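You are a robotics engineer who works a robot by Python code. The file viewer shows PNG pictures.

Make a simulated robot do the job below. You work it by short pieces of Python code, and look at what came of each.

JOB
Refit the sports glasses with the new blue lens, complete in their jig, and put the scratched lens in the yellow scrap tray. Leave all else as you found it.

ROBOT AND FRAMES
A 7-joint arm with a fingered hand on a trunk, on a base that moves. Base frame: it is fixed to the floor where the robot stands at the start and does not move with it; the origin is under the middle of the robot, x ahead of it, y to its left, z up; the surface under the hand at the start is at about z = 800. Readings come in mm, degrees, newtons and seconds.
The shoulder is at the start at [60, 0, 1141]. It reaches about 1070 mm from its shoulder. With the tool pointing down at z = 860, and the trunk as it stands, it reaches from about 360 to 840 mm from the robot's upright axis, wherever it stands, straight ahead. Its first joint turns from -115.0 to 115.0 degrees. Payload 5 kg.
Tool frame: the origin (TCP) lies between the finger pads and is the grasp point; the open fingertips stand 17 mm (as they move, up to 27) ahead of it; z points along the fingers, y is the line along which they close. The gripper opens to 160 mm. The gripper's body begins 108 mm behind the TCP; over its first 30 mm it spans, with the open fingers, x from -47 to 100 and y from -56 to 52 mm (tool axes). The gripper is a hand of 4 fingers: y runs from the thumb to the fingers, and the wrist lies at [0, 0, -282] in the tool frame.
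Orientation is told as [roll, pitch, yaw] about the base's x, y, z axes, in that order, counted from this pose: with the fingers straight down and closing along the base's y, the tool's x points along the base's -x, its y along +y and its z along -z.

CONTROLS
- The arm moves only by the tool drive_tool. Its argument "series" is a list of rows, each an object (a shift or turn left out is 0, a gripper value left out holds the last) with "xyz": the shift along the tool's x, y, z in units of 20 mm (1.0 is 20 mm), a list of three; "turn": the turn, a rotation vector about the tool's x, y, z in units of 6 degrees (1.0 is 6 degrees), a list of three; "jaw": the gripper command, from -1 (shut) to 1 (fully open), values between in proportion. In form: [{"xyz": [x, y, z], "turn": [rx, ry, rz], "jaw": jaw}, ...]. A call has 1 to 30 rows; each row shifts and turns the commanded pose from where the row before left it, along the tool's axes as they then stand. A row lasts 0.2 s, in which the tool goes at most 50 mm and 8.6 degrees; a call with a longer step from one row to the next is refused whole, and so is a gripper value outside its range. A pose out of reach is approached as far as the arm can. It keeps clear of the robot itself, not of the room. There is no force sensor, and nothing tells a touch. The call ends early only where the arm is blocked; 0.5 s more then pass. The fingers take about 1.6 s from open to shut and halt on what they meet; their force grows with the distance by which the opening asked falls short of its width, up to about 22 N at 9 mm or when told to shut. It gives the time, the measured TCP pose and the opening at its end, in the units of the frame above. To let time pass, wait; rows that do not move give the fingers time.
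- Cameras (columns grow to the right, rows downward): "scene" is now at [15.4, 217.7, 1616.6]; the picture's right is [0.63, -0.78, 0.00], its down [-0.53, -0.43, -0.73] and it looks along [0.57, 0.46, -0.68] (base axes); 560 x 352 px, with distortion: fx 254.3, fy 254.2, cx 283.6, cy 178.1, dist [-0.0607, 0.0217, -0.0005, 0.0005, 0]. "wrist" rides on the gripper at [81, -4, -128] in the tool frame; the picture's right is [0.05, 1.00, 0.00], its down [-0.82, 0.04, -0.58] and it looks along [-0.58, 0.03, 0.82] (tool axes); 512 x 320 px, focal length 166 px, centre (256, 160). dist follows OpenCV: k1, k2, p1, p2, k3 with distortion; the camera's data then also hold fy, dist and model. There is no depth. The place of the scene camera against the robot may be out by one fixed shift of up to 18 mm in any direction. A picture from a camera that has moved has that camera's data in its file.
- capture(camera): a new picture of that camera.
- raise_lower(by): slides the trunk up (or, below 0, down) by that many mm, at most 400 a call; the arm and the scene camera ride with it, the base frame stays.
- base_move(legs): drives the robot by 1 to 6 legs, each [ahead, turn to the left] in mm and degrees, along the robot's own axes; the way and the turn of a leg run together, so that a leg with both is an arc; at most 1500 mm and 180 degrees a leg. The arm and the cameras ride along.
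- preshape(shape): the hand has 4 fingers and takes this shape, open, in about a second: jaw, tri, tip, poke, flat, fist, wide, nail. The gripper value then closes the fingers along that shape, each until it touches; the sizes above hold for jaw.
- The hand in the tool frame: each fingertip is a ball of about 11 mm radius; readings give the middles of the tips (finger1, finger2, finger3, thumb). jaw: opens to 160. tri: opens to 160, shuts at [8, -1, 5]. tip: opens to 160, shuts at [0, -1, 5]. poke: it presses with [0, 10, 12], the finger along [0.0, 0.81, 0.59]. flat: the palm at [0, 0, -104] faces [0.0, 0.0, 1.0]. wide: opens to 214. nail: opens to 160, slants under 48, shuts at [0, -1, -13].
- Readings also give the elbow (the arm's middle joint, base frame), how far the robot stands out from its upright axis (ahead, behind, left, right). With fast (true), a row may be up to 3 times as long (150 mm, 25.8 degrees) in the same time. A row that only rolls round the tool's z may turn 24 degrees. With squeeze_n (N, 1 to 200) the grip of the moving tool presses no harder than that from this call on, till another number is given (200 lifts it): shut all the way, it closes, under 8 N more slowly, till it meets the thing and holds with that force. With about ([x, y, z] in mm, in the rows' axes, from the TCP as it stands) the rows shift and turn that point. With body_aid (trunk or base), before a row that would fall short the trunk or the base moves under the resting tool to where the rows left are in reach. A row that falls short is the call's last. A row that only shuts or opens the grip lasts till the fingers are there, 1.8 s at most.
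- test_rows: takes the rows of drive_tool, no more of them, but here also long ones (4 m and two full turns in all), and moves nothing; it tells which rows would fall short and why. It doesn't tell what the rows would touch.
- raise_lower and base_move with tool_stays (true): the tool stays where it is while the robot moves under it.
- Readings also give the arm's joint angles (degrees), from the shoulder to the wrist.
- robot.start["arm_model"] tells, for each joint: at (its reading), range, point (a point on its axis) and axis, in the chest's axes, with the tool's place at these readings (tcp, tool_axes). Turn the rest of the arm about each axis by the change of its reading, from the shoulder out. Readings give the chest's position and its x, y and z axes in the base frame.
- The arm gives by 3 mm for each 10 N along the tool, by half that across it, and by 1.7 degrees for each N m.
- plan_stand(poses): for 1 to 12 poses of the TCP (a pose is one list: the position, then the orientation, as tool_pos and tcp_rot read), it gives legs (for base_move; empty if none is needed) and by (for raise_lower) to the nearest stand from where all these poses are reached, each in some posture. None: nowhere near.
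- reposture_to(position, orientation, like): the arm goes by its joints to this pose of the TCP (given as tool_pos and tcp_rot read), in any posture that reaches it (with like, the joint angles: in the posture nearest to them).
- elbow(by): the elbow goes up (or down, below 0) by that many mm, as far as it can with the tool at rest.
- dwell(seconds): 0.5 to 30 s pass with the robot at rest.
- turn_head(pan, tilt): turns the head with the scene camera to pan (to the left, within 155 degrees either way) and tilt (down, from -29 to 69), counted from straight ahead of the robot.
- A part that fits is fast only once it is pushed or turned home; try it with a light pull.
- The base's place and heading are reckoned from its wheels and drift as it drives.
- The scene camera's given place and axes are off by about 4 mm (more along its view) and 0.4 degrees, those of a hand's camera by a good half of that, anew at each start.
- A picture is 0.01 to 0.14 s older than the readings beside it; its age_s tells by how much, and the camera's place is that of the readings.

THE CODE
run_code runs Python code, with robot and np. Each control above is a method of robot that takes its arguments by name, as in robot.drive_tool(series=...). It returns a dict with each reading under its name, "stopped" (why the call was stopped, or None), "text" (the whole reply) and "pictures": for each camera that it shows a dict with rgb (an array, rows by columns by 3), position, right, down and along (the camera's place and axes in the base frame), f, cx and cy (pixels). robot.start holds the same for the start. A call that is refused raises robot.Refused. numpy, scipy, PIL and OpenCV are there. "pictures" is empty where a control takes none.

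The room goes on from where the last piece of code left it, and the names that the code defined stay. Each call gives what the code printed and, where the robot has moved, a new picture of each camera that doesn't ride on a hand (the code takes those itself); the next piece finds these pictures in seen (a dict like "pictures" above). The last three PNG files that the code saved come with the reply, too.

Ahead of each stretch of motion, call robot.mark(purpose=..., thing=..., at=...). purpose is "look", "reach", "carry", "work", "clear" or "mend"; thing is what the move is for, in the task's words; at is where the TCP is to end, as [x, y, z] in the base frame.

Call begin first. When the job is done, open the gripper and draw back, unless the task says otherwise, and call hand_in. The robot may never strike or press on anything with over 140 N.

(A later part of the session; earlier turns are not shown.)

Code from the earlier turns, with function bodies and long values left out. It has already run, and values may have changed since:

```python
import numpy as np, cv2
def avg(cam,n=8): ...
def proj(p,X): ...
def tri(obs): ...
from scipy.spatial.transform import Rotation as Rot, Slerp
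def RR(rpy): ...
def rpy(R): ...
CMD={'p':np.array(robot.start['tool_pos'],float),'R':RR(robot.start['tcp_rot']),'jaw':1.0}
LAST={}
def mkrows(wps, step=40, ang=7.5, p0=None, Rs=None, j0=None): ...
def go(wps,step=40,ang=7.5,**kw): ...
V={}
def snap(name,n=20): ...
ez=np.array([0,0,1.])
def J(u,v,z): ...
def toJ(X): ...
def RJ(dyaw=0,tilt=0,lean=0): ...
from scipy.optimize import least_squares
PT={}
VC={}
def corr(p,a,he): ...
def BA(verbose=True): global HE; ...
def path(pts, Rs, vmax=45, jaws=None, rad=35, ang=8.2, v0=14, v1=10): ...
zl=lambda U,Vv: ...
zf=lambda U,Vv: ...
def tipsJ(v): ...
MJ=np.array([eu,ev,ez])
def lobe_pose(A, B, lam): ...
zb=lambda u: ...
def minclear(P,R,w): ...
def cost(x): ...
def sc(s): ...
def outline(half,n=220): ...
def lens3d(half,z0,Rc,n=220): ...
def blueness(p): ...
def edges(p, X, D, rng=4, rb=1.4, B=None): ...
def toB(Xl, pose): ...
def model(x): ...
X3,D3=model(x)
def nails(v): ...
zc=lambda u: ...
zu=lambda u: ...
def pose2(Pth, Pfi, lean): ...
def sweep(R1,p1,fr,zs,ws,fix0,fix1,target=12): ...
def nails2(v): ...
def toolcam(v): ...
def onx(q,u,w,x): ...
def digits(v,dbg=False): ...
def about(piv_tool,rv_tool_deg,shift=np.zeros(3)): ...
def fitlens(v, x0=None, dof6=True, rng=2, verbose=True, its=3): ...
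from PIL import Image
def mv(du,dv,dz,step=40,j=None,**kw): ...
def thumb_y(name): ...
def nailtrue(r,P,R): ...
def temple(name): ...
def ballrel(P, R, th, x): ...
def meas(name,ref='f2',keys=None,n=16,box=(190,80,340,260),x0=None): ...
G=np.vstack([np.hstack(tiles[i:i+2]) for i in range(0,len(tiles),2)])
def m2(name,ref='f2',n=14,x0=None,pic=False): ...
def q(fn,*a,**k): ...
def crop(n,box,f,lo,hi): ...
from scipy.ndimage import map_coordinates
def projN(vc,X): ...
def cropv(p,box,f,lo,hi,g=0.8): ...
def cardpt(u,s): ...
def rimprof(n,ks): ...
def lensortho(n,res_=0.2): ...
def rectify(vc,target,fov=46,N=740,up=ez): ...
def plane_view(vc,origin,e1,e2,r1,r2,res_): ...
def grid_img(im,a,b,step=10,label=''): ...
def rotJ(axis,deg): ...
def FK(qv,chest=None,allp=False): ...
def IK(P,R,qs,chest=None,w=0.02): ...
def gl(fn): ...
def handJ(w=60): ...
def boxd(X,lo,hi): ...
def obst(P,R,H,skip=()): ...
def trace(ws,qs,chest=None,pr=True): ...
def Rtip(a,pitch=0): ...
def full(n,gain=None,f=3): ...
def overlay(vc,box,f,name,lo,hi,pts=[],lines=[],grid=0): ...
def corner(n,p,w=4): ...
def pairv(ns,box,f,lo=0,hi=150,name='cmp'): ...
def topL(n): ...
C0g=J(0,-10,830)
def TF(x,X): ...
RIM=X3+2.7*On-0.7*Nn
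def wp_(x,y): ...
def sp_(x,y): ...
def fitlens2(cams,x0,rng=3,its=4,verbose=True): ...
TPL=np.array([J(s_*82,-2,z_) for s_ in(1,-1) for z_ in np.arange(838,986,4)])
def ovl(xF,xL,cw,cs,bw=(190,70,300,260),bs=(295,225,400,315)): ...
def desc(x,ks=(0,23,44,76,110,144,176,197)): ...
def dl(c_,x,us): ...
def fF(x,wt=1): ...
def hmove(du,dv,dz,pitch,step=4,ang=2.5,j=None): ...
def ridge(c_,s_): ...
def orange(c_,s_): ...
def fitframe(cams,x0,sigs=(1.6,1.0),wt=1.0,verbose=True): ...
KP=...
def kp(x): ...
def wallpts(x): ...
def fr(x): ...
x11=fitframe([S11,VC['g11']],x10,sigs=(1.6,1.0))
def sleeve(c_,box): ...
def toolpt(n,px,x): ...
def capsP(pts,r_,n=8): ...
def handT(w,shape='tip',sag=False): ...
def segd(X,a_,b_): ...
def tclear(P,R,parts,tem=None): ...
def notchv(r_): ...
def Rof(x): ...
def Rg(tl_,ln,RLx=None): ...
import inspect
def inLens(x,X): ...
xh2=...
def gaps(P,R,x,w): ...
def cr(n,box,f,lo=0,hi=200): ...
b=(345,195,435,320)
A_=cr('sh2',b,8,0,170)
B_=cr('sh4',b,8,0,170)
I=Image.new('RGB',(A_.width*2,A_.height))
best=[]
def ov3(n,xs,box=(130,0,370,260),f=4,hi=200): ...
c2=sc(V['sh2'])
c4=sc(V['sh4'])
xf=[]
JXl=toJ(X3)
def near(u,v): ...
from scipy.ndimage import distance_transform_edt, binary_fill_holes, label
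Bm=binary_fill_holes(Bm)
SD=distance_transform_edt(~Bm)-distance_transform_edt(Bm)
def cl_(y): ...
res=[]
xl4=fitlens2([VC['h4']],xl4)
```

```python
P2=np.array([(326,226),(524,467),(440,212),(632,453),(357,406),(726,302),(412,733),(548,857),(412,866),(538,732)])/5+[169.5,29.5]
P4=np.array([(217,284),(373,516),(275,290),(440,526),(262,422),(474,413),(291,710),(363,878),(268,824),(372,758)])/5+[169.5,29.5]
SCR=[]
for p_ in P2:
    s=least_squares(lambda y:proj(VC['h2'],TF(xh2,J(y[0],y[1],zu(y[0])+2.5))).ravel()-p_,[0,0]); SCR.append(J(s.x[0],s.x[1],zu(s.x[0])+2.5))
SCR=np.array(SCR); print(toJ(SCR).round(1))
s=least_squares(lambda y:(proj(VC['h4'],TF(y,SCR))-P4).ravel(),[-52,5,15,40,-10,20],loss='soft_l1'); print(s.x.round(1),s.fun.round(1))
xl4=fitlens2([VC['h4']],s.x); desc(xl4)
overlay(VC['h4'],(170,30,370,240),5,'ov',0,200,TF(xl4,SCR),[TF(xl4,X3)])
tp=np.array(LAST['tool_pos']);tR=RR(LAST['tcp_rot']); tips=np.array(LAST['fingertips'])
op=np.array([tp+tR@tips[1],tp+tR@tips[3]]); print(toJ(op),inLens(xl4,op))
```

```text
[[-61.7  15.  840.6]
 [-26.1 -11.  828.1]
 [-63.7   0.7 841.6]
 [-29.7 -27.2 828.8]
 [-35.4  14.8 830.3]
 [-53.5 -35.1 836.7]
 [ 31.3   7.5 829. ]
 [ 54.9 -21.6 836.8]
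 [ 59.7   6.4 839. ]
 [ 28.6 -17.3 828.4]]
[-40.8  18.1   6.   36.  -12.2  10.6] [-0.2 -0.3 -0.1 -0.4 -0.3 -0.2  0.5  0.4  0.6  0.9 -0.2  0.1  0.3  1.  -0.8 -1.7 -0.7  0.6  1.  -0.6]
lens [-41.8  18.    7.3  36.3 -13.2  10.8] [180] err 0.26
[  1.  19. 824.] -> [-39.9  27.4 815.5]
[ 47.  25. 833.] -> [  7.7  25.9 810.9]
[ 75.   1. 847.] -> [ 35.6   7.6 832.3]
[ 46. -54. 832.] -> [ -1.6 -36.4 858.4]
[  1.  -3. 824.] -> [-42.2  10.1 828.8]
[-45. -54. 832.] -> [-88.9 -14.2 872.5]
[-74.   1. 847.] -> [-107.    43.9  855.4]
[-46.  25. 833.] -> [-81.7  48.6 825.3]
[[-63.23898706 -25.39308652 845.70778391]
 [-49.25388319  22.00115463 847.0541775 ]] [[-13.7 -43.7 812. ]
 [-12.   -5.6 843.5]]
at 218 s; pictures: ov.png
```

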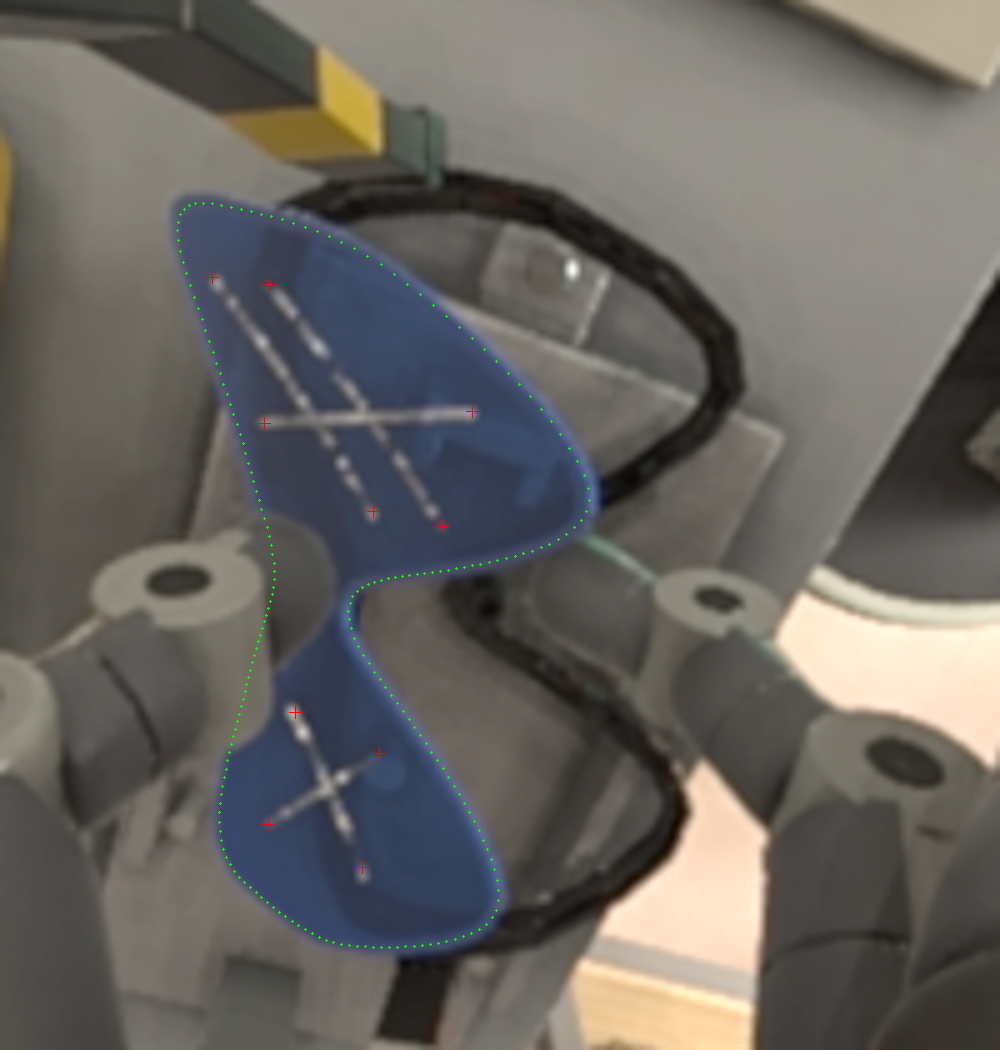

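```python
def d2curve(U,p_):
    A=U; B=np.roll(U,-1,0); d=B-A; t=np.clip(((p_-A)*d).sum(1)/np.maximum((d*d).sum(1),1e-9),0,1); Q=A+d*t[:,None]
    dist=np.linalg.norm(Q-p_,axis=1); i=dist.argmin(); return dist[i]*np.sign(d[i,0]*(p_-A[i])[1]-d[i,1]*(p_-A[i])[0])
def dline(U,p_):
    d=U[1]-U[0]; d=d/np.linalg.norm(d); return d[0]*(p_-U[0])[1]-d[1]*(p_-U[0])[0]
Pr=np.array([(330,196),(380,192),(440,192),(500,200),(550,214),(600,243),(650,275),(690,312),(720,350),(727,385),(712,418),(670,455),(620,492),(462,600),(480,632),(530,667),(590,705),(640,755),(672,800),(672,835),(640,875),(580,905),(520,930),(285,245)])/5+[169.5,29.5]
overlay(VC['h4'],(215,200,300,270),10,'ov2',0,220,[],[],grid=5)
pR=tri([VC['h4'],c4],[(153,13),(382.2,255.2)]) if False else None
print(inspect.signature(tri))
def fres(y,wr=1,phys=1):
    U=proj(VC['h4'],TF(y,RIM)); r1=[d2curve(U,p_) for p_ in Pr]
    UL=proj(VC['h4'],TF(y,np.array([J(82,-2,845),J(82,-2,900)]))); r2=[dline(UL,np.array(p_)) for p_ in [(253.5,230),(249.5,248)]]
    r3=list((proj(VC['h4'],TF(y,J(-82,-2,942))).ravel()-[152,10])*0.15*wr)+list((proj(c4,TF(y,np.array([J(-82,-2,942),J(-82,-2,983)])))-np.array([(382,255.5),(385.5,243.5)])).ravel()*wr)
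    r4=list((proj(VC['h4'],TF(y,J(0.8,-12,828))).ravel()-[267,150.5]))
    zb=toJ(TF(y,np.array([KP['bossL'],KP['bossR']])))[:,2]
    return np.r_[r1,r2,r3,r4,np.minimum(zb-809.5,0)*phys]
for wr,ph in ((1,0),(0.2,0),(1,1),(0.2,1)):
    s=least_squares(lambda y:fres(y,wr,ph),[-49,-6,-4,16,-2,22],loss='soft_l1'); print(wr,ph,s.x.round(1),round(s.cost,1)); kp(s.x); print(s.fun.round(1))
xf4=s.x
overlay(VC['h4'],(130,0,370,260),4,'ov',0,200,[],[TF(xf4,RIM),TF(xf4,TPL)])
for k in ('jigNR','jigFR','jigFL','jigNL','wFL','wFR'):
    if k in PT: print(k,toJ(PT[k]).round(1),proj(VC['h4'],PT[k]).round(1))
```

```text
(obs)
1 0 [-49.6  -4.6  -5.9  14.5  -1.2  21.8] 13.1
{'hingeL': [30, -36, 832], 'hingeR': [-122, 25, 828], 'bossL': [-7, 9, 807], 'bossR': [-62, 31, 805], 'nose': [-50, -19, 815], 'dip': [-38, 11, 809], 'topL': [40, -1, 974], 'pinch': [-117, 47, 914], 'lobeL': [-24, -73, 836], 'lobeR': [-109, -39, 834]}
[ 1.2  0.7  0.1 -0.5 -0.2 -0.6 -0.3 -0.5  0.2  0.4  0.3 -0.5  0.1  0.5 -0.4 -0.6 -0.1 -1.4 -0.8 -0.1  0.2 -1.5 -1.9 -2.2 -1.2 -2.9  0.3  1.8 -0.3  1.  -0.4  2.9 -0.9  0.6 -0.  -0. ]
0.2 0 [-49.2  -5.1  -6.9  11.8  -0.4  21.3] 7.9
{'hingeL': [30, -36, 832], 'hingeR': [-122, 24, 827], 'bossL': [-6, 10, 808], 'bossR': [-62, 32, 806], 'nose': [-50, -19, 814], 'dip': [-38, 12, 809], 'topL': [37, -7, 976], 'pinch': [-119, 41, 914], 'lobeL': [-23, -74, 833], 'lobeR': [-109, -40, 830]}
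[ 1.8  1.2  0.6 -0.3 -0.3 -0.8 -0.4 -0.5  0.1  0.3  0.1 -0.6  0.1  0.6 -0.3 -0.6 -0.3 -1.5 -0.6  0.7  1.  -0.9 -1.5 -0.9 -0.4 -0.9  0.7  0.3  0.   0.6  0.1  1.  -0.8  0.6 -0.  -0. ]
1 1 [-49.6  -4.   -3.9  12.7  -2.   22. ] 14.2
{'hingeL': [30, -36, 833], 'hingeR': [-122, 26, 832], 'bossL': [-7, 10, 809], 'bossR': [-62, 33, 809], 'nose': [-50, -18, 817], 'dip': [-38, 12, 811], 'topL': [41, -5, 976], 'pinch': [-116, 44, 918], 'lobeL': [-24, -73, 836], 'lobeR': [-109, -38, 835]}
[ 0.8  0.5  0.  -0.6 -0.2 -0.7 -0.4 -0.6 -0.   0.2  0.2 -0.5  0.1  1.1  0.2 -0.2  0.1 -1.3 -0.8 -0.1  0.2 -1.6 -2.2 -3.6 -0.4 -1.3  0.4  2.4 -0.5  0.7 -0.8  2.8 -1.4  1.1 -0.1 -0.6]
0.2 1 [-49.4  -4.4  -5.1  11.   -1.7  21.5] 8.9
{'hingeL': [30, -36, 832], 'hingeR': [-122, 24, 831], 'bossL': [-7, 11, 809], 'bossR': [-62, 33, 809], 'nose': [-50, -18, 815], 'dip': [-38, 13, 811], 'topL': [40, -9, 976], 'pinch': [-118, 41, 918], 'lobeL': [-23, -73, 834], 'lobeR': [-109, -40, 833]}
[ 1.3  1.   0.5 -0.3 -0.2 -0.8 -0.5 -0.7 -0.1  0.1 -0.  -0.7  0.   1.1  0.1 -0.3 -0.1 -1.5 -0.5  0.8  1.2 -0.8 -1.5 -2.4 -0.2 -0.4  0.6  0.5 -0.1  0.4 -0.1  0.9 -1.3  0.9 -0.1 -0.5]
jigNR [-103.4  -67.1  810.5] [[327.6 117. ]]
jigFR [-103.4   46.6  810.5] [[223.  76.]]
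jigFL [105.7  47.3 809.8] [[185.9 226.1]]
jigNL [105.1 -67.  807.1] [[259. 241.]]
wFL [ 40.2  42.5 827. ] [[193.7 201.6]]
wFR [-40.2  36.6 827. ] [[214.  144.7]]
at 218 s; pictures: ov2.png, ov.png
```

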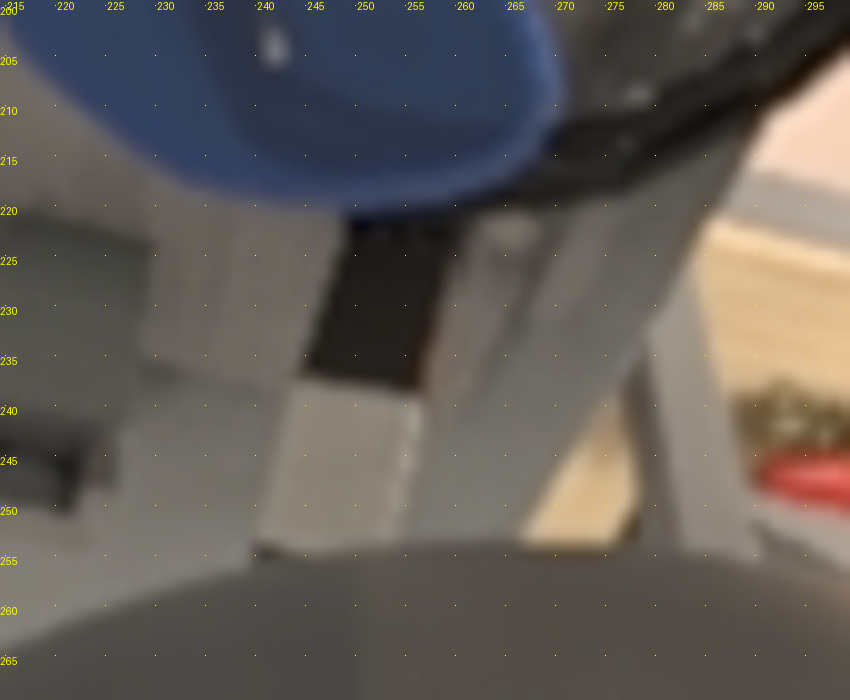

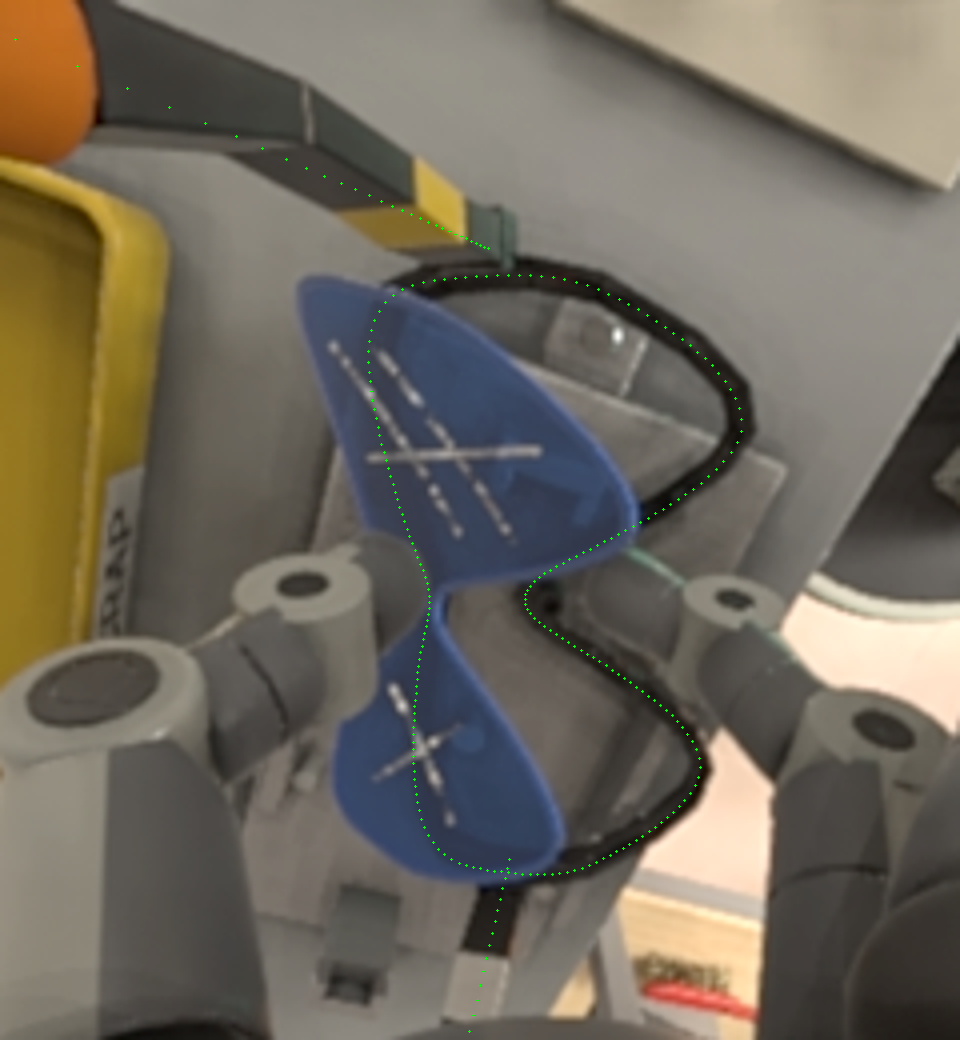

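```python
r_=robot.capture(camera='wrist'); print({k:v_ for k,v_ in r_.items() if k not in('pictures','text')})
for k,v_ in V.items():
    if 'tips' in v_ and k[0] in 'fgh': print(k,np.array(v_['tips']).round(0).astype(int).tolist())
xf4=np.array([-49.5,-4.3,-4.5,11.8,-1.8,21.7])
TEM=[(np.array([30,-36,832.]),np.array([40,-7,976.])),(np.array([-122,25,831.]),np.array([-113,57,977.]))]
```

```text
{'stopped': None, 'taken': ''}
f0 [[30, 125, -15], [0, 40, -5], [-30, 124, -13], [0, -40, -8]]
f1 [[30, 120, -10], [-1, 20, -12], [-30, 120, -11], [0, -25, -14]]
f2 [[30, 123, -13], [0, 22, -12], [-29, 121, -12], [0, -25, -14]]
f3 [[30, 123, -13], [0, 22, -12], [-29, 118, -9], [0, -26, -13]]
f4 [[30, 123, -13], [0, 22, -12], [-30, 119, -10], [0, -27, -13]]
f5 [[30, 123, -13], [0, 22, -12], [-30, 119, -10], [0, -26, -13]]
f6 [[30, 123, -13], [0, 22, -12], [-30, 119, -10], [0, -25, -14]]
f7 [[30, 123, -13], [0, 23, -12], [-30, 119, -10], [0, -21, -15]]
f8 [[30, 123, -13], [0, 23, -12], [-30, 119, -10], [0, -24, -14]]
f9 [[30, 123, -13], [0, 23, -12], [-30, 119, -10], [0, -24, -14]]
f10 [[30, 123, -13], [0, 23, -12], [-30, 119, -10], [0, -24, -14]]
f11 [[30, 123, -13], [0, 23, -12], [-30, 119, -10], [0, -23, -15]]
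f12 [[30, 123, -13], [0, 23, -12], [-30, 119, -10], [0, -24, -14]]
f13 [[30, 123, -13], [0, 23, -12], [-30, 119, -10], [0, -26, -13]]
f14 [[30, 123, -13], [0, 23, -12], [-30, 119, -10], [0, -26, -14]]
f15 [[30, 123, -13], [0, 23, -12], [-30, 119, -10], [-1, -26, -13]]
f16 [[30, 123, -13], [0, 23, -12], [-30, 119, -10], [0, -21, -16]]
f17 [[30, 123, -13], [0, 23, -12], [-30, 119, -10], [0, -25, -13]]
g1 [[31, 39, 6], [0, 39, 7], [-30, 39, 6], [0, -41, 4]]
g2 [[30, 26, 6], [0, 26, 7], [-30, 26, 6], [1, -29, 4]]
g3 [[30, 13, 4], [0, 12, 6], [-30, 14, 6], [0, -15, 3]]
g4 [[30, 13, 4], [0, 12, 6], [-30, 14, 6], [0, -15, 3]]
g5 [[30, 13, 4], [0, 12, 6], [-30, 14, 6], [0, -15, 3]]
g6 [[30, 13, 4], [0, 12, 6], [-30, 14, 6], [0, -15, 3]]
g7 [[30, 9, 4], [0, 12, 7], [-30, 9, 6], [0, -7, 0]]
g8 [[30, 11, 5], [0, 12, 7], [-30, 8, 5], [0, -7, 0]]
g9 [[30, 9, 5], [0, 12, 7], [-30, 8, 5], [0, -7, 0]]
g10 [[30, 26, 7], [0, 25, 7], [-30, 26, 6], [-1, -29, 5]]
g11 [[30, 36, 7], [0, 35, 7], [-30, 35, 7], [0, -37, 5]]
h1 [[30, 123, -13], [0, 32, 6], [-30, 125, -14], [1, -36, 4]]
h2 [[30, 123, -13], [0, 32, 6], [-30, 125, -14], [1, -36, 4]]
h3 [[30, 118, -9], [0, 23, 5], [-30, 122, -13], [0, -26, 3]]
h4 [[30, 118, -9], [0, 23, 5], [-30, 122, -13], [0, -26, 3]]
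at 218 s; pictures: none, as the robot has not moved
```

```python
for k,v_ in V.items():
    if 'tips' in v_ and k[0] in 'bc': print(k,np.array(v_['tips']).round(0).astype(int).tolist(),end='; ')
print()
def xmul(x,Rm,piv):
    Rn=Rm@Rof(x); c=TF(x,C0g)[0]; cn=piv+Rm@(c-piv)
    return np.r_[MJ@(cn-C0g),np.degrees(MJ@Rot.from_matrix(Rn).as_rotvec())]
Aa=J(7.7,25.9,811); Bb=J(-80,46,825); axl=(Aa-Bb)/np.linalg.norm(Aa-Bb)
def lensN(u): 
    s_=(zu(u+1)-zu(u-1))/2; n=np.array([-s_,0,1.]); return MJ.T@(n/np.linalg.norm(n))
from matplotlib.path import Path as MPath
pl=MPath(toJ(X3)[:,:2]); G=np.array([(a,b) for a in np.arange(-74,75,2.) for b in np.arange(-54,26,2.)]); G=G[pl.contains_points(G)]
LS=np.vstack([np.array([J(a,b,zu(a)+1.5) for a,b in G]),X3])
JIGB={'plate':((-104,-67,797),(105,47,810)),'nw':((-55,-66,810),(55,-59.7,831.3)),'fw':((-40,36,810),(40,42,828)),'pR':((-92,-14,810),(-79,9.5,848)),'pL':((79,-14,810),(92,9.5,848)),'plL':((26,27,810),(35,36,821)),'plR':((-34,27,810),(-25,36,821)),'plN':((-4,-17,810),(5,-7,819)),'tL':((41,-57,810),(51,-47,828)),'tR':((-51,-57,810),(-41,-47,828)),'table':((-293,-96,760),(900,450,797))}
def jigc(X,rr=0,top=3):
    Xj=toJ(X); o={k:round(float((boxd(Xj,*b_)-rr).min()),1) for k,b_ in JIGB.items()}; return dict(sorted(o.items(),key=lambda a:a[1])[:top])
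from scipy.spatial import cKDTree
def hc(P,R,w,xl,xf,sag=False):
    parts=handT(w,'tip',sag); o={}; tl_=cKDTree(TF(xl,LS)) if xl is not None else None; tf_=cKDTree(TF(xf,RIM))
    tc=tclear(P,R,parts)
    for k,H in parts.items():
        X=P+H[:,:3]@R.T
        o[k]=(None if tl_ is None else round(float((tl_.query(X)[0]-H[:,3]-1.3).min()),1),round(float((tf_.query(X)[0]-H[:,3]-3).min())),round(tc[k]),round(min(jigc(X,H[:,3]).values())))
    return {k:v_ for k,v_ in o.items() if min(a for a in v_ if a is not None)<25}
for ph in (0,15,30,45):
    x_=xmul(xl4,rotJ(axl,ph),Aa); L=TF(x_,LS); n=MJ@Rof(x_)@lensN(43)
    print(ph,x_.round(1),'pt',toJ(TF(x_,J(43,-28,zu(43)+1.5))).round(1),'n',n.round(2),'yaw',np.degrees(np.arctan2(n[0],n[1])).round(),'el',np.degrees(np.arcsin(n[2])).round(),jigc(L,1.3,4),[round(float(segd(toJ(L),*t_).min()-8)) for t_ in TEM],'rim',round(float(cKDTree(TF(xf4,RIM)).query(L)[0].min()-3.5),1))
print(hc(tp,tR,35,xl4,xf4))
def Rh(yw,tl_,ln): return rotJ(ez,yw)@RJ(180,0,0)@Rot.from_rotvec([np.radians(tl_),0,0]).as_matrix()@Rot.from_rotvec([0,np.radians(ln),0]).as_matrix()
print(rpy(Rh(17,0,-9)),rpy(CMD['R']),(MJ@Rh(17,0,-9)).round(2),(MJ@CMD['R']).round(2))
```

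```text
b1 [[29, 123, -13], [0, 27, -11], [-30, 123, -13], [0, -29, -14]]; b2 [[29, 123, -13], [0, 27, -11], [-30, 123, -13], [0, -29, -14]]; b3 [[30, 108, -1], [0, 16, -12], [-30, 109, -2], [0, -20, -16]]; b4 [[30, 101, 3], [0, 14, -12], [-30, 96, 5], [0, -20, -14]]; b5 [[30, 101, 3], [0, 14, -12], [-30, 96, 5], [0, -20, -14]]; b6 [[30, 101, 3], [0, 14, -12], [-30, 96, 5], [0, -20, -15]]; b7 [[30, 101, 3], [0, 14, -12], [-30, 96, 5], [0, -20, -15]]; b8 [[30, 114, -6], [0, 6, -13], [-30, 112, -5], [1, -15, -13]]; b9 [[30, 104, 1], [0, 6, -13], [-30, 96, 4], [0, -12, -15]]; b10 [[30, 124, -15], [0, 27, -11], [-30, 125, -15], [0, -31, -14]]; b11 [[30, 113, -5], [-1, 14, -12], [-30, 112, -4], [0, -18, -14]]; b12 [[30, 98, 3], [0, 4, -17], [-29, 96, 5], [0, -14, -17]]; b13 [[30, 125, -14], [0, 27, -13], [-29, 124, -15], [0, -30, -14]]; b14 [[31, 113, -5], [0, 14, -13], [-30, 112, -4], [0, -20, -15]]; b15 [[30, 95, 4], [0, 14, -13], [-30, 95, 4], [0, -20, -14]]; b16 [[30, 94, 3], [0, 14, -11], [-30, 95, 4], [0, -20, -14]]; b17 [[30, 94, 3], [0, 14, -11], [-30, 95, 4], [0, -20, -14]]; b18 [[30, 94, 3], [0, 14, -11], [-30, 95, 4], [0, -20, -14]]; b19 [[30, 123, -14], [0, 23, -12], [-30, 123, -13], [0, -25, -14]]; c1 [[30, 125, -15], [0, 29, -11], [-30, 125, -16], [0, -32, -14]]; c2 [[30, 125, -15], [0, 29, -11], [-30, 125, -16], [0, -32, -14]]; c3 [[30, 125, -15], [0, 29, -11], [-30, 125, -16], [0, -32, -16]]; c4 [[30, 125, -15], [0, 27, -11], [-30, 125, -16], [1, -26, -15]]; c5 [[30, 109, -4], [0, 21, -12], [-31, 109, -4], [0, -19, -16]]; c6 [[30, 122, -13], [0, 31, -12], [-30, 126, -15], [1, -33, -15]]; c7 [[30, 111, -4], [0, 22, -16], [-29, 112, -6], [0, -24, -17]]; 
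Traceback (most recent call last):
  File "code224", line 10, in <module>
    from matplotlib.path import Path as MPath
ModuleNotFoundError: No module named 'matplotlib'
at 218 s; pictures: none, as the robot has not moved
```

```python
import cv2
cn=toJ(X3)[:,:2].astype('float32').reshape(-1,1,2); G=np.array([(a,b) for a in np.arange(-74,75,2.) for b in np.arange(-54,26,2.) if cv2.pointPolygonTest(cn,(float(a),float(b)),False)>0])
LS=np.vstack([np.array([J(a,b,zu(a)+1.5) for a,b in G]),X3])
JIGB={'plate':((-104,-67,797),(105,47,810)),'nw':((-55,-66,810),(55,-59.7,831.3)),'fw':((-40,36,810),(40,42,828)),'pR':((-92,-14,810),(-79,9.5,848)),'pL':((79,-14,810),(92,9.5,848)),'plL':((26,27,810),(35,36,821)),'plR':((-34,27,810),(-25,36,821)),'plN':((-4,-17,810),(5,-7,819)),'tL':((41,-57,810),(51,-47,828)),'tR':((-51,-57,810),(-41,-47,828)),'table':((-293,-96,760),(900,450,797))}
def jigc(X,rr=0,top=3):
    Xj=toJ(X); o={k:round(float((boxd(Xj,*b_)-rr).min()),1) for k,b_ in JIGB.items()}; return dict(sorted(o.items(),key=lambda a:a[1])[:top])
from scipy.spatial import cKDTree
def hc(P,R,w,xl,xf,sag=False,lim=25):
    parts=handT(w,'tip',sag); o={}; tl_=cKDTree(TF(xl,LS)) if xl is not None else None; tf_=cKDTree(TF(xf,RIM))
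    tc=tclear(P,R,parts)
    for k,H in parts.items():
        X=P+H[:,:3]@R.T
        o[k]=(None if tl_ is None else round(float((tl_.query(X)[0]-H[:,3]-1.3).min()),1),round(float((tf_.query(X)[0]-H[:,3]-3).min())),round(tc[k]),round(min(jigc(X,H[:,3]).values())))
    return {k:v_ for k,v_ in o.items() if min(a for a in v_ if a is not None)<lim}
for ph in (0,15,30,45):
    x_=xmul(xl4,rotJ(axl,ph),Aa); L=TF(x_,LS); n=MJ@Rof(x_)@lensN(43)
    print(ph,x_.round(1),'pt',toJ(TF(x_,J(43,-28,zu(43)+1.5))).round(1),'n',n.round(2),'yaw',np.degrees(np.arctan2(n[0],n[1])).round(),'el',np.degrees(np.arcsin(n[2])).round(),jigc(L,1.3,4),[round(float(segd(toJ(L),*t_).min()-8)) for t_ in TEM],'rim',round(float(cKDTree(TF(xf4,RIM)).query(L)[0].min()-3.5),1))
print(hc(tp,tR,35,xl4,xf4))
def Rh(yw,tl_,ln): return rotJ(ez,yw)@RJ(180,0,0)@Rot.from_rotvec([np.radians(tl_),0,0]).as_matrix()@Rot.from_rotvec([0,np.radians(ln),0]).as_matrix()
print(rpy(Rh(17,0,-9)),rpy(CMD['R']),(MJ@Rh(17,0,-9)).round(2),(MJ@CMD['R']).round(2))
```

```text
0 [-41.8  18.    7.3  36.3 -13.2  10.8] pt [[ -2.2 -16.  842.5]] n [-0.04  0.61  0.79] yaw -4.0 el 52.0 {'plate': -1.3, 'plR': -0.9, 'pR': -0.0, 'plL': 1.8} [6, 4] rim 3.3
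15 [-39.5  23.6  14.   51.3 -14.5   9.2] pt [[  1.5  -7.  852.4]] n [-0.03  0.79  0.62] yaw -2.0 el 38.0 {'plate': -0.7, 'plR': -0.3, 'plL': 0.1, 'fw': 7.2} [10, 7] rim 4.4
30 [-37.1  30.7  18.9  66.2 -15.5   7.5] pt [[  5.2   4.2 859.6]] n [-0.04  0.91  0.4 ] yaw -2.0 el 24.0 {'plL': -1.3, 'plate': -0.4, 'plR': -0.4, 'fw': 7.0} [19, 13] rim 4.2
45 [-34.8  38.9  21.7  81.1 -16.5   5.7] pt [[  8.7  17.  863.5]] n [-0.06  0.98  0.16] yaw -3.0 el 9.0 {'plL': -1.3, 'plR': -0.9, 'plate': -0.5, 'fw': 4.6} [33, 22] rim 4.0
{'cam': (102.7, 132, 18, 130), 'body': (89.4, 105, 20, 117), 'thumb': (6.3, 18, 54, 10), 'f2': (13.1, 8, 62, 10)}
[ -0.  -9. 119.] [  0.80152352   8.79248244 118.98634287] [[-0.94 -0.29  0.15]
 [ 0.29 -0.96 -0.05]
 [-0.16  0.   -0.99]] [[-0.95 -0.29 -0.15]
 [ 0.29 -0.96  0.03]
 [ 0.15  0.01 -0.99]]
at 218 s; pictures: none, as the robot has not moved
```

```python
def hp_(x_,uc,vf,gap,R,w):
    F=TF(x_,J(uc,vf,zu(uc)+1.5))[0]-Rof(x_)@lensN(uc)*(12.3+gap); return F-R@[0,11+w/2,6]
R1=Rh(0,0,-22); P1=hp_(xl4,43,-42,2.5,R1,38)
sl=Slerp([0,1],Rot.from_matrix([CMD['R'],R1]))
Pm=(CMD['p']+P1)/2+[0,0,1.5]
for t in np.linspace(0,1,9):
    P_=CMD['p']+(Pm-CMD['p'])*t*2 if t<=.5 else Pm+(P1-Pm)*(t-.5)*2
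    print(round(t,2),toJ(P_).round(),hc(P_,sl(t).as_matrix(),38,xl4,xf4))
ARC=[]
for ph,vf,w,yw,tl_ in ((0,-42,34,0,0),(12,-38,22,-2,0),(24,-35,14,-5,0),(34,-32,10,-8,0),(42,-30,7,-10,0),(52,-29,3,-10,0)):
    x_=xmul(xl4,rotJ(axl,ph),Aa); R_=Rh(yw,tl_,-22); P_=hp_(x_,43,vf,0,R_,w); ARC.append((P_,R_,w,x_))
    print(ph,toJ(P_).round(),hc(P_,R_,w,x_,xf4,sag=True))
print(robot.test_rows(series=mkrows([(P1,R1,None)]+[(a[0],a[1],None) for a in ARC])[0])['text'][:400])
```

```text
0.0 [-57.  -4. 849.] {'cam': (101.5, 131, 18, 128), 'body': (88.2, 104, 20, 115), 'thumb': (5.4, 16, 53, 8), 'f2': (15.2, 7, 63, 11)}
0.12 [-51.  -4. 849.] {'cam': (97.9, 127, 19, 125), 'body': (85.4, 107, 24, 113), 'thumb': (7.5, 18, 59, 7), 'f2': (17.8, 10, 69, 10)}
0.25 [-44.  -5. 849.] {'cam': (93.7, 122, 20, 121), 'thumb': (9.4, 19, 62, 7), 'f2': (21.1, 8, 64, 8)}
0.38 [-38.  -5. 849.] {'cam': (89.0, 116, 22, 116), 'thumb': (10.9, 20, 59, 7), 'f2': (14.8, 4, 55, 8)}
0.5 [-31.  -5. 848.] {'cam': (83.9, 110, 23, 112), 'thumb': (12.0, 20, 56, 7), 'f2': (9.0, 4, 47, 8)}
0.62 [-25.  -5. 847.] {'cam': (77.5, 101, 24, 105), 'body': (69.2, 102, 23, 97), 'thumb': (12.2, 19, 54, 6), 'f2': (4.4, 6, 39, 11)}
0.75 [-18.  -6. 847.] {'body': (63.5, 97, 19, 91), 'thumb': (12.1, 18, 51, 6), 'f2': (2.0, 11, 31, 12)}
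0.88 [-12.  -6. 846.] {'body': (57.5, 91, 16, 85), 'thumb': (11.6, 17, 49, 5), 'f2': (1.8, 8, 23, 11)}
1.0 [ -5.  -6. 845.] {'body': (51.1, 85, 14, 78), 'thumb': (10.7, 16, 47, 4), 'f2': (2.2, 4, 15, 10)}
0 [ -5.  -7. 847.] {'body': (53.0, 87, 14, 80), 'thumb': (10.8, 16, 47, 7), 'f2': (-0.2, 6, 15, 12), 'f1': (51.1, 12, 71, 20)}
12 [ -2.  -3. 856.] {'body': (51.1, 96, 17, 89), 'thumb': (10.0, 22, 43, 16), 'f2': (0.3, 14, 13, 21), 'f1': (56.2, 10, 66, 22)}
24 [  0.   3. 863.] {'body': (49.9, 104, 19, 96), 'thumb': (7.9, 29, 42, 21), 'f2': (0.3, 18, 12, 27), 'f1': (61.4, 8, 58, 21)}
34 [  2.  10. 866.] {'body': (48.9, 108, 18, 100), 'thumb': (6.4, 34, 46, 23), 'f2': (0.2, 21, 10, 30), 'f1': (65.0, 5, 50, 18)}
42 [  4.  16. 868.] {'body': (49.0, 110, 18, 101), 'thumb': (4.4, 38, 47, 24), 'f2': (0.1, 23, 8, 33), 'f1': (68.4, 3, 43, 16), 'f3': (60.4, 35, 18, 33)}
52 [  7.  23. 870.] {'body': (50.7, 113, 18, 104), 'thumb': (0.9, 42, 49, 26), 'f2': (0.0, 27, 9, 33), 'f1': (72.7, 1, 36, 14), 'f3': (66.2, 36, 11, 35)}
every row is in reach
fingertips at the last pose, as now bent (base frame): [[329.0, 319.0, 870.0], [419.0, 357.0, 864.0], [322.0, 373.0, 895.0], [479.0, 358.0, 867.0]]
at 218 s; pictures: scene
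```

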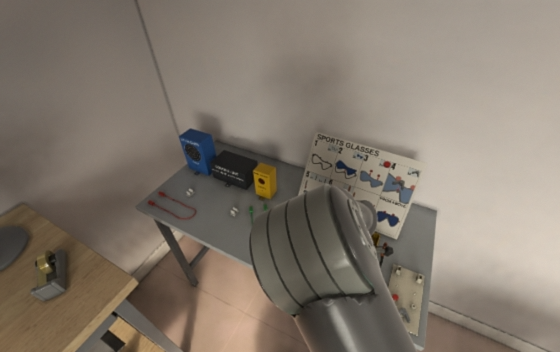

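```python
R1=Rh(0,0,-24); P1=hp_(xl4,41,-43,2.5,R1,34)
Pm=(CMD['p']+P1)/2+[0,0,2.5]
robot.mark(purpose='mend',thing='scratched lens',at=P1.round().tolist())
go(path([Pm,P1],[(1.0,R1)],vmax=12,ang=5,v0=5,v1=4))
snap('h5'); VC['h5']=corr(V['h5'],np.zeros(6),HE)
xl5=fitlens2([VC['h5']],xl4); xf5=fitframe([VC['h5']],xf4,sigs=(2.4,),wt=0.0)
tp=np.array(LAST['tool_pos']);tR=RR(LAST['tcp_rot']); print(toJ(tp),hc(tp,tR,34,xl5,xf4))
overlay(VC['h5'],(130,30,370,280),4,'ov',0,200,[],[TF(xl5,X3),TF(xf4,RIM[::2]),TF(xf4,TPL)]); full('h5')
```

```text
t 219.7 pos [421.4, 334.6, 844.6] rot [-0.1, -23.9, 102.3] w 34.4 stop None | cmd [420.2 333.6 845.1] [  0. -24. 102.]
  tips [[31.1, 121.0, -10.4], [0.4, 27.6, 5.9], [-30.1, 123.7, -14.0], [0.1, -29.5, 3.5]] q [-54.2, 36.6, -27.5, 122.2, 60.1, 47.2, 124.2] chest [-0.8, -0.1, 1141.4]
std 3.3838131185263003
h5 cam [451.3 213.7 927.3] in tool [  80.3   -3.7 -126. ]
lens [-40.2  18.7   8.8  37.6 -12.6  12. ] [134] err 0.17
frame [-47.2  -5.5  -6.   17.6  -2.9  24. ] score 18.6
[ -7.12915797  -7.3426907  844.6       ] {'body': (46.7, 81, 10, 75), 'thumb': (7.2, 14, 42, 6), 'f2': (4.9, 5, 17, 10)}
at 220 s; pictures: scene, ov.png, full.png
```

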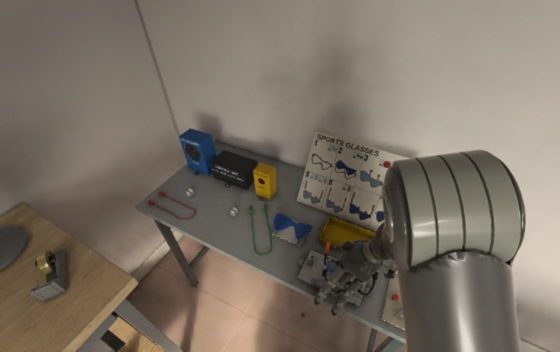

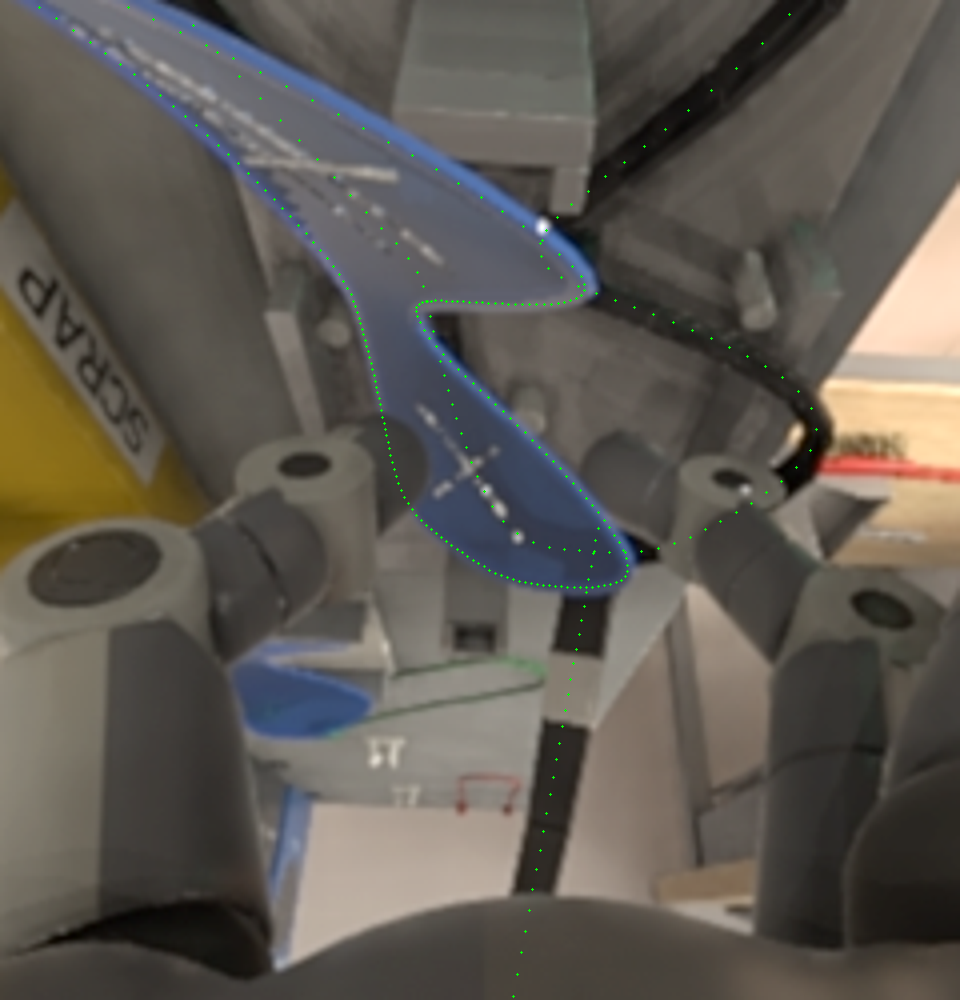

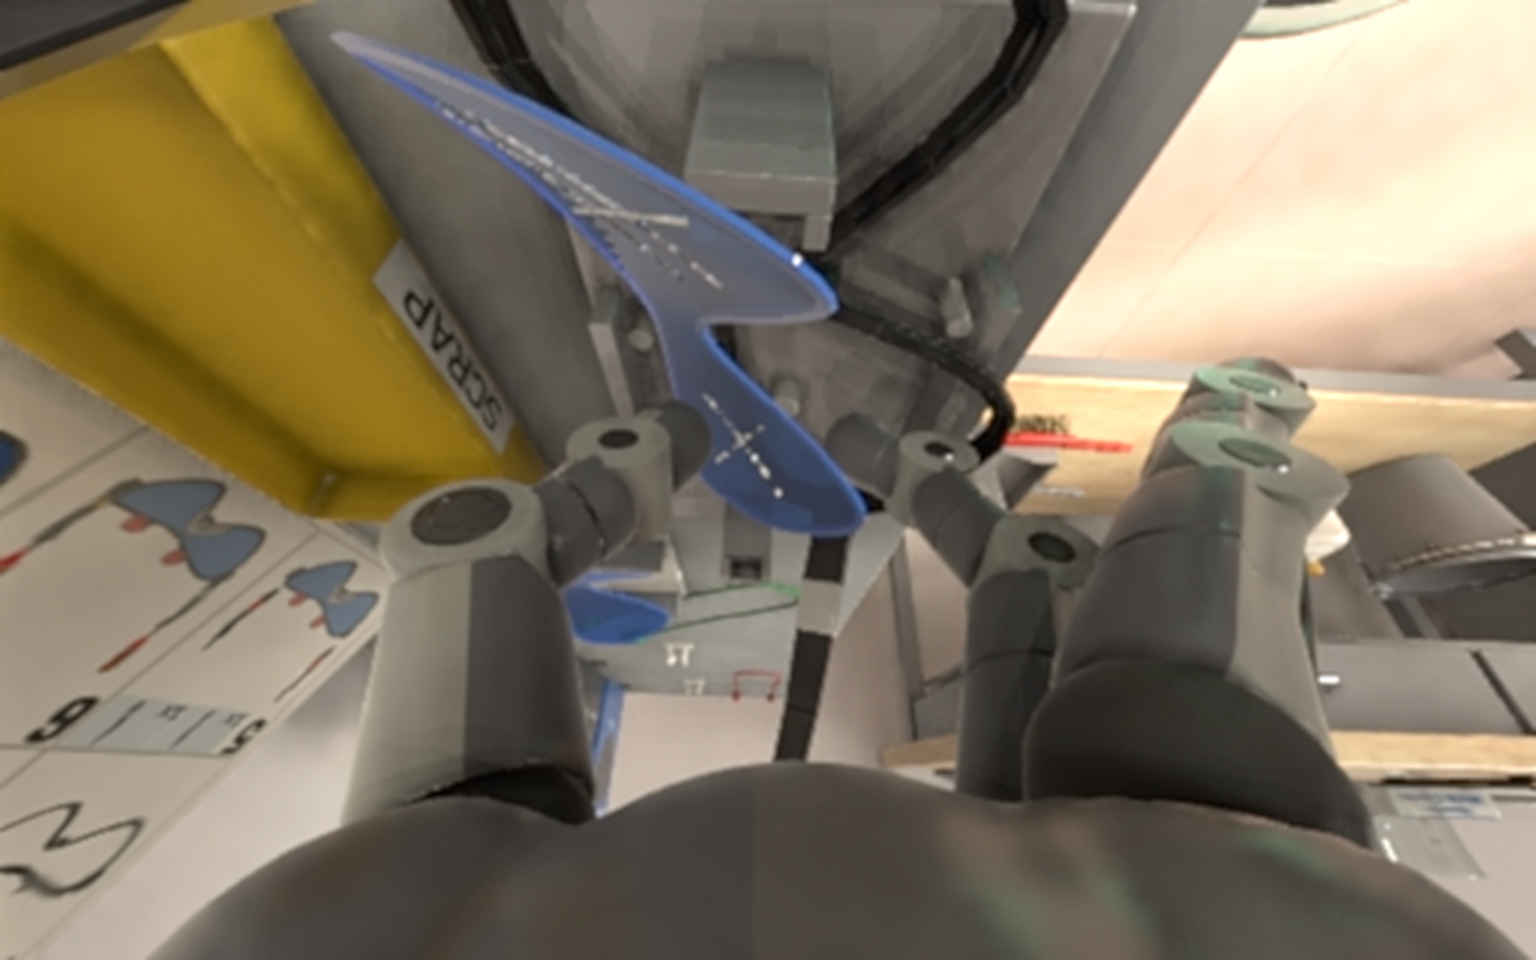

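```python
V['sh5']=avg('scene',12); c5=sc(V['sh5'])
xl5=fitlens2([VC['h4'],VC['h5']],xl4); xf5=fitframe([VC['h4'],VC['h5']],xf4,sigs=(2.4,),wt=0.0); kp(xf5)
def temp(T): return [np.array([J(*(t_[0]+(t_[1]-t_[0])*s_)) for s_ in np.linspace(0,1,40)]) for t_ in T]
overlay(c5,(290,210,420,320),10,'ov2',0,170,[],temp(TEM)+[TF(xf4,RIM[::3])])
overlay(VC['h5'],(0,0,512,320),3,'ov',0,200,[],[t_[:30] for t_ in temp(TEM)])
for ln in (-18,-21,-24):
  print(ln)
  for ph,vf,w,yw,tl_ in ((0,-42,32,0,0),(12,-38,22,-3,0),(24,-35,14,-6,0),(34,-32,10,-9,0),(42,-30,7,-11,0),(52,-29,3,-12,0)):
    x_=xmul(xl5,rotJ(axl,ph),Aa); R_=Rh(yw,tl_,ln); P_=hp_(x_,41,vf,0,R_,w); pa=handT(w)
    print(ph,toJ(P_).round(),[{k:round(v_) for k,v_ in tclear(P_,R_,pa,[t_]).items() if v_<30} for t_ in TEM])
```

```text
std 0.7387923331108176
lens [-43.5  18.8  11.3  37.5 -14.2  10.9] [172, 129] err 0.47
frame [-49.2  -4.4  -6.1  17.2  -2.1  23.1] score 47.6
{'hingeL': [30, -37, 831], 'hingeR': [-121, 27, 828], 'bossL': [-6, 8, 805], 'bossR': [-61, 31, 803], 'nose': [-50, -19, 815], 'dip': [-38, 11, 807], 'topL': [44, 4, 972], 'pinch': [-113, 52, 912], 'lobeL': [-24, -73, 838], 'lobeR': [-109, -37, 836]}
-18
0 [ -9.  -7. 851.] [{'f2': 20}, {'body': 20}]
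12 [ -6.  -2. 860.] [{'body': 28, 'f2': 18}, {'body': 22}]
24 [ -3.   5. 867.] [{'body': 25, 'f2': 16}, {'body': 24}]
34 [ -1.  13. 870.] [{'body': 23, 'f2': 13, 'f3': 26}, {'body': 23}]
42 [  1.  19. 871.] [{'body': 21, 'f2': 11, 'f3': 19}, {'body': 23}]
52 [  3.  26. 873.] [{'body': 20, 'f2': 12, 'f3': 11}, {'cam': 28, 'body': 23}]
-21
0 [ -9.  -7. 851.] [{'f2': 20}, {'body': 15}]
12 [ -7.  -2. 860.] [{'f2': 18}, {'body': 17}]
24 [ -4.   5. 866.] [{'f2': 16}, {'body': 18}]
34 [ -2.  13. 870.] [{'body': 29, 'f2': 14, 'f3': 30}, {'body': 18}]
42 [  0.  19. 871.] [{'body': 27, 'f2': 12, 'f3': 22}, {'body': 17}]
52 [  3.  26. 873.] [{'body': 25, 'f2': 12, 'f3': 15}, {'cam': 27, 'body': 17}]
-24
0 [-10.  -7. 851.] [{'f2': 20}, {'body': 10}]
12 [ -7.  -2. 859.] [{'f2': 18}, {'body': 12}]
24 [ -4.   5. 866.] [{'f2': 17}, {'body': 13}]
34 [ -2.  12. 869.] [{'f2': 14}, {'body': 12}]
42 [ -0.  18. 871.] [{'f2': 13, 'f3': 26}, {'body': 12}]
52 [  3.  26. 873.] [{'f2': 13, 'f3': 18}, {'cam': 26, 'body': 11}]
at 220 s; pictures: ov2.png, ov.png
```

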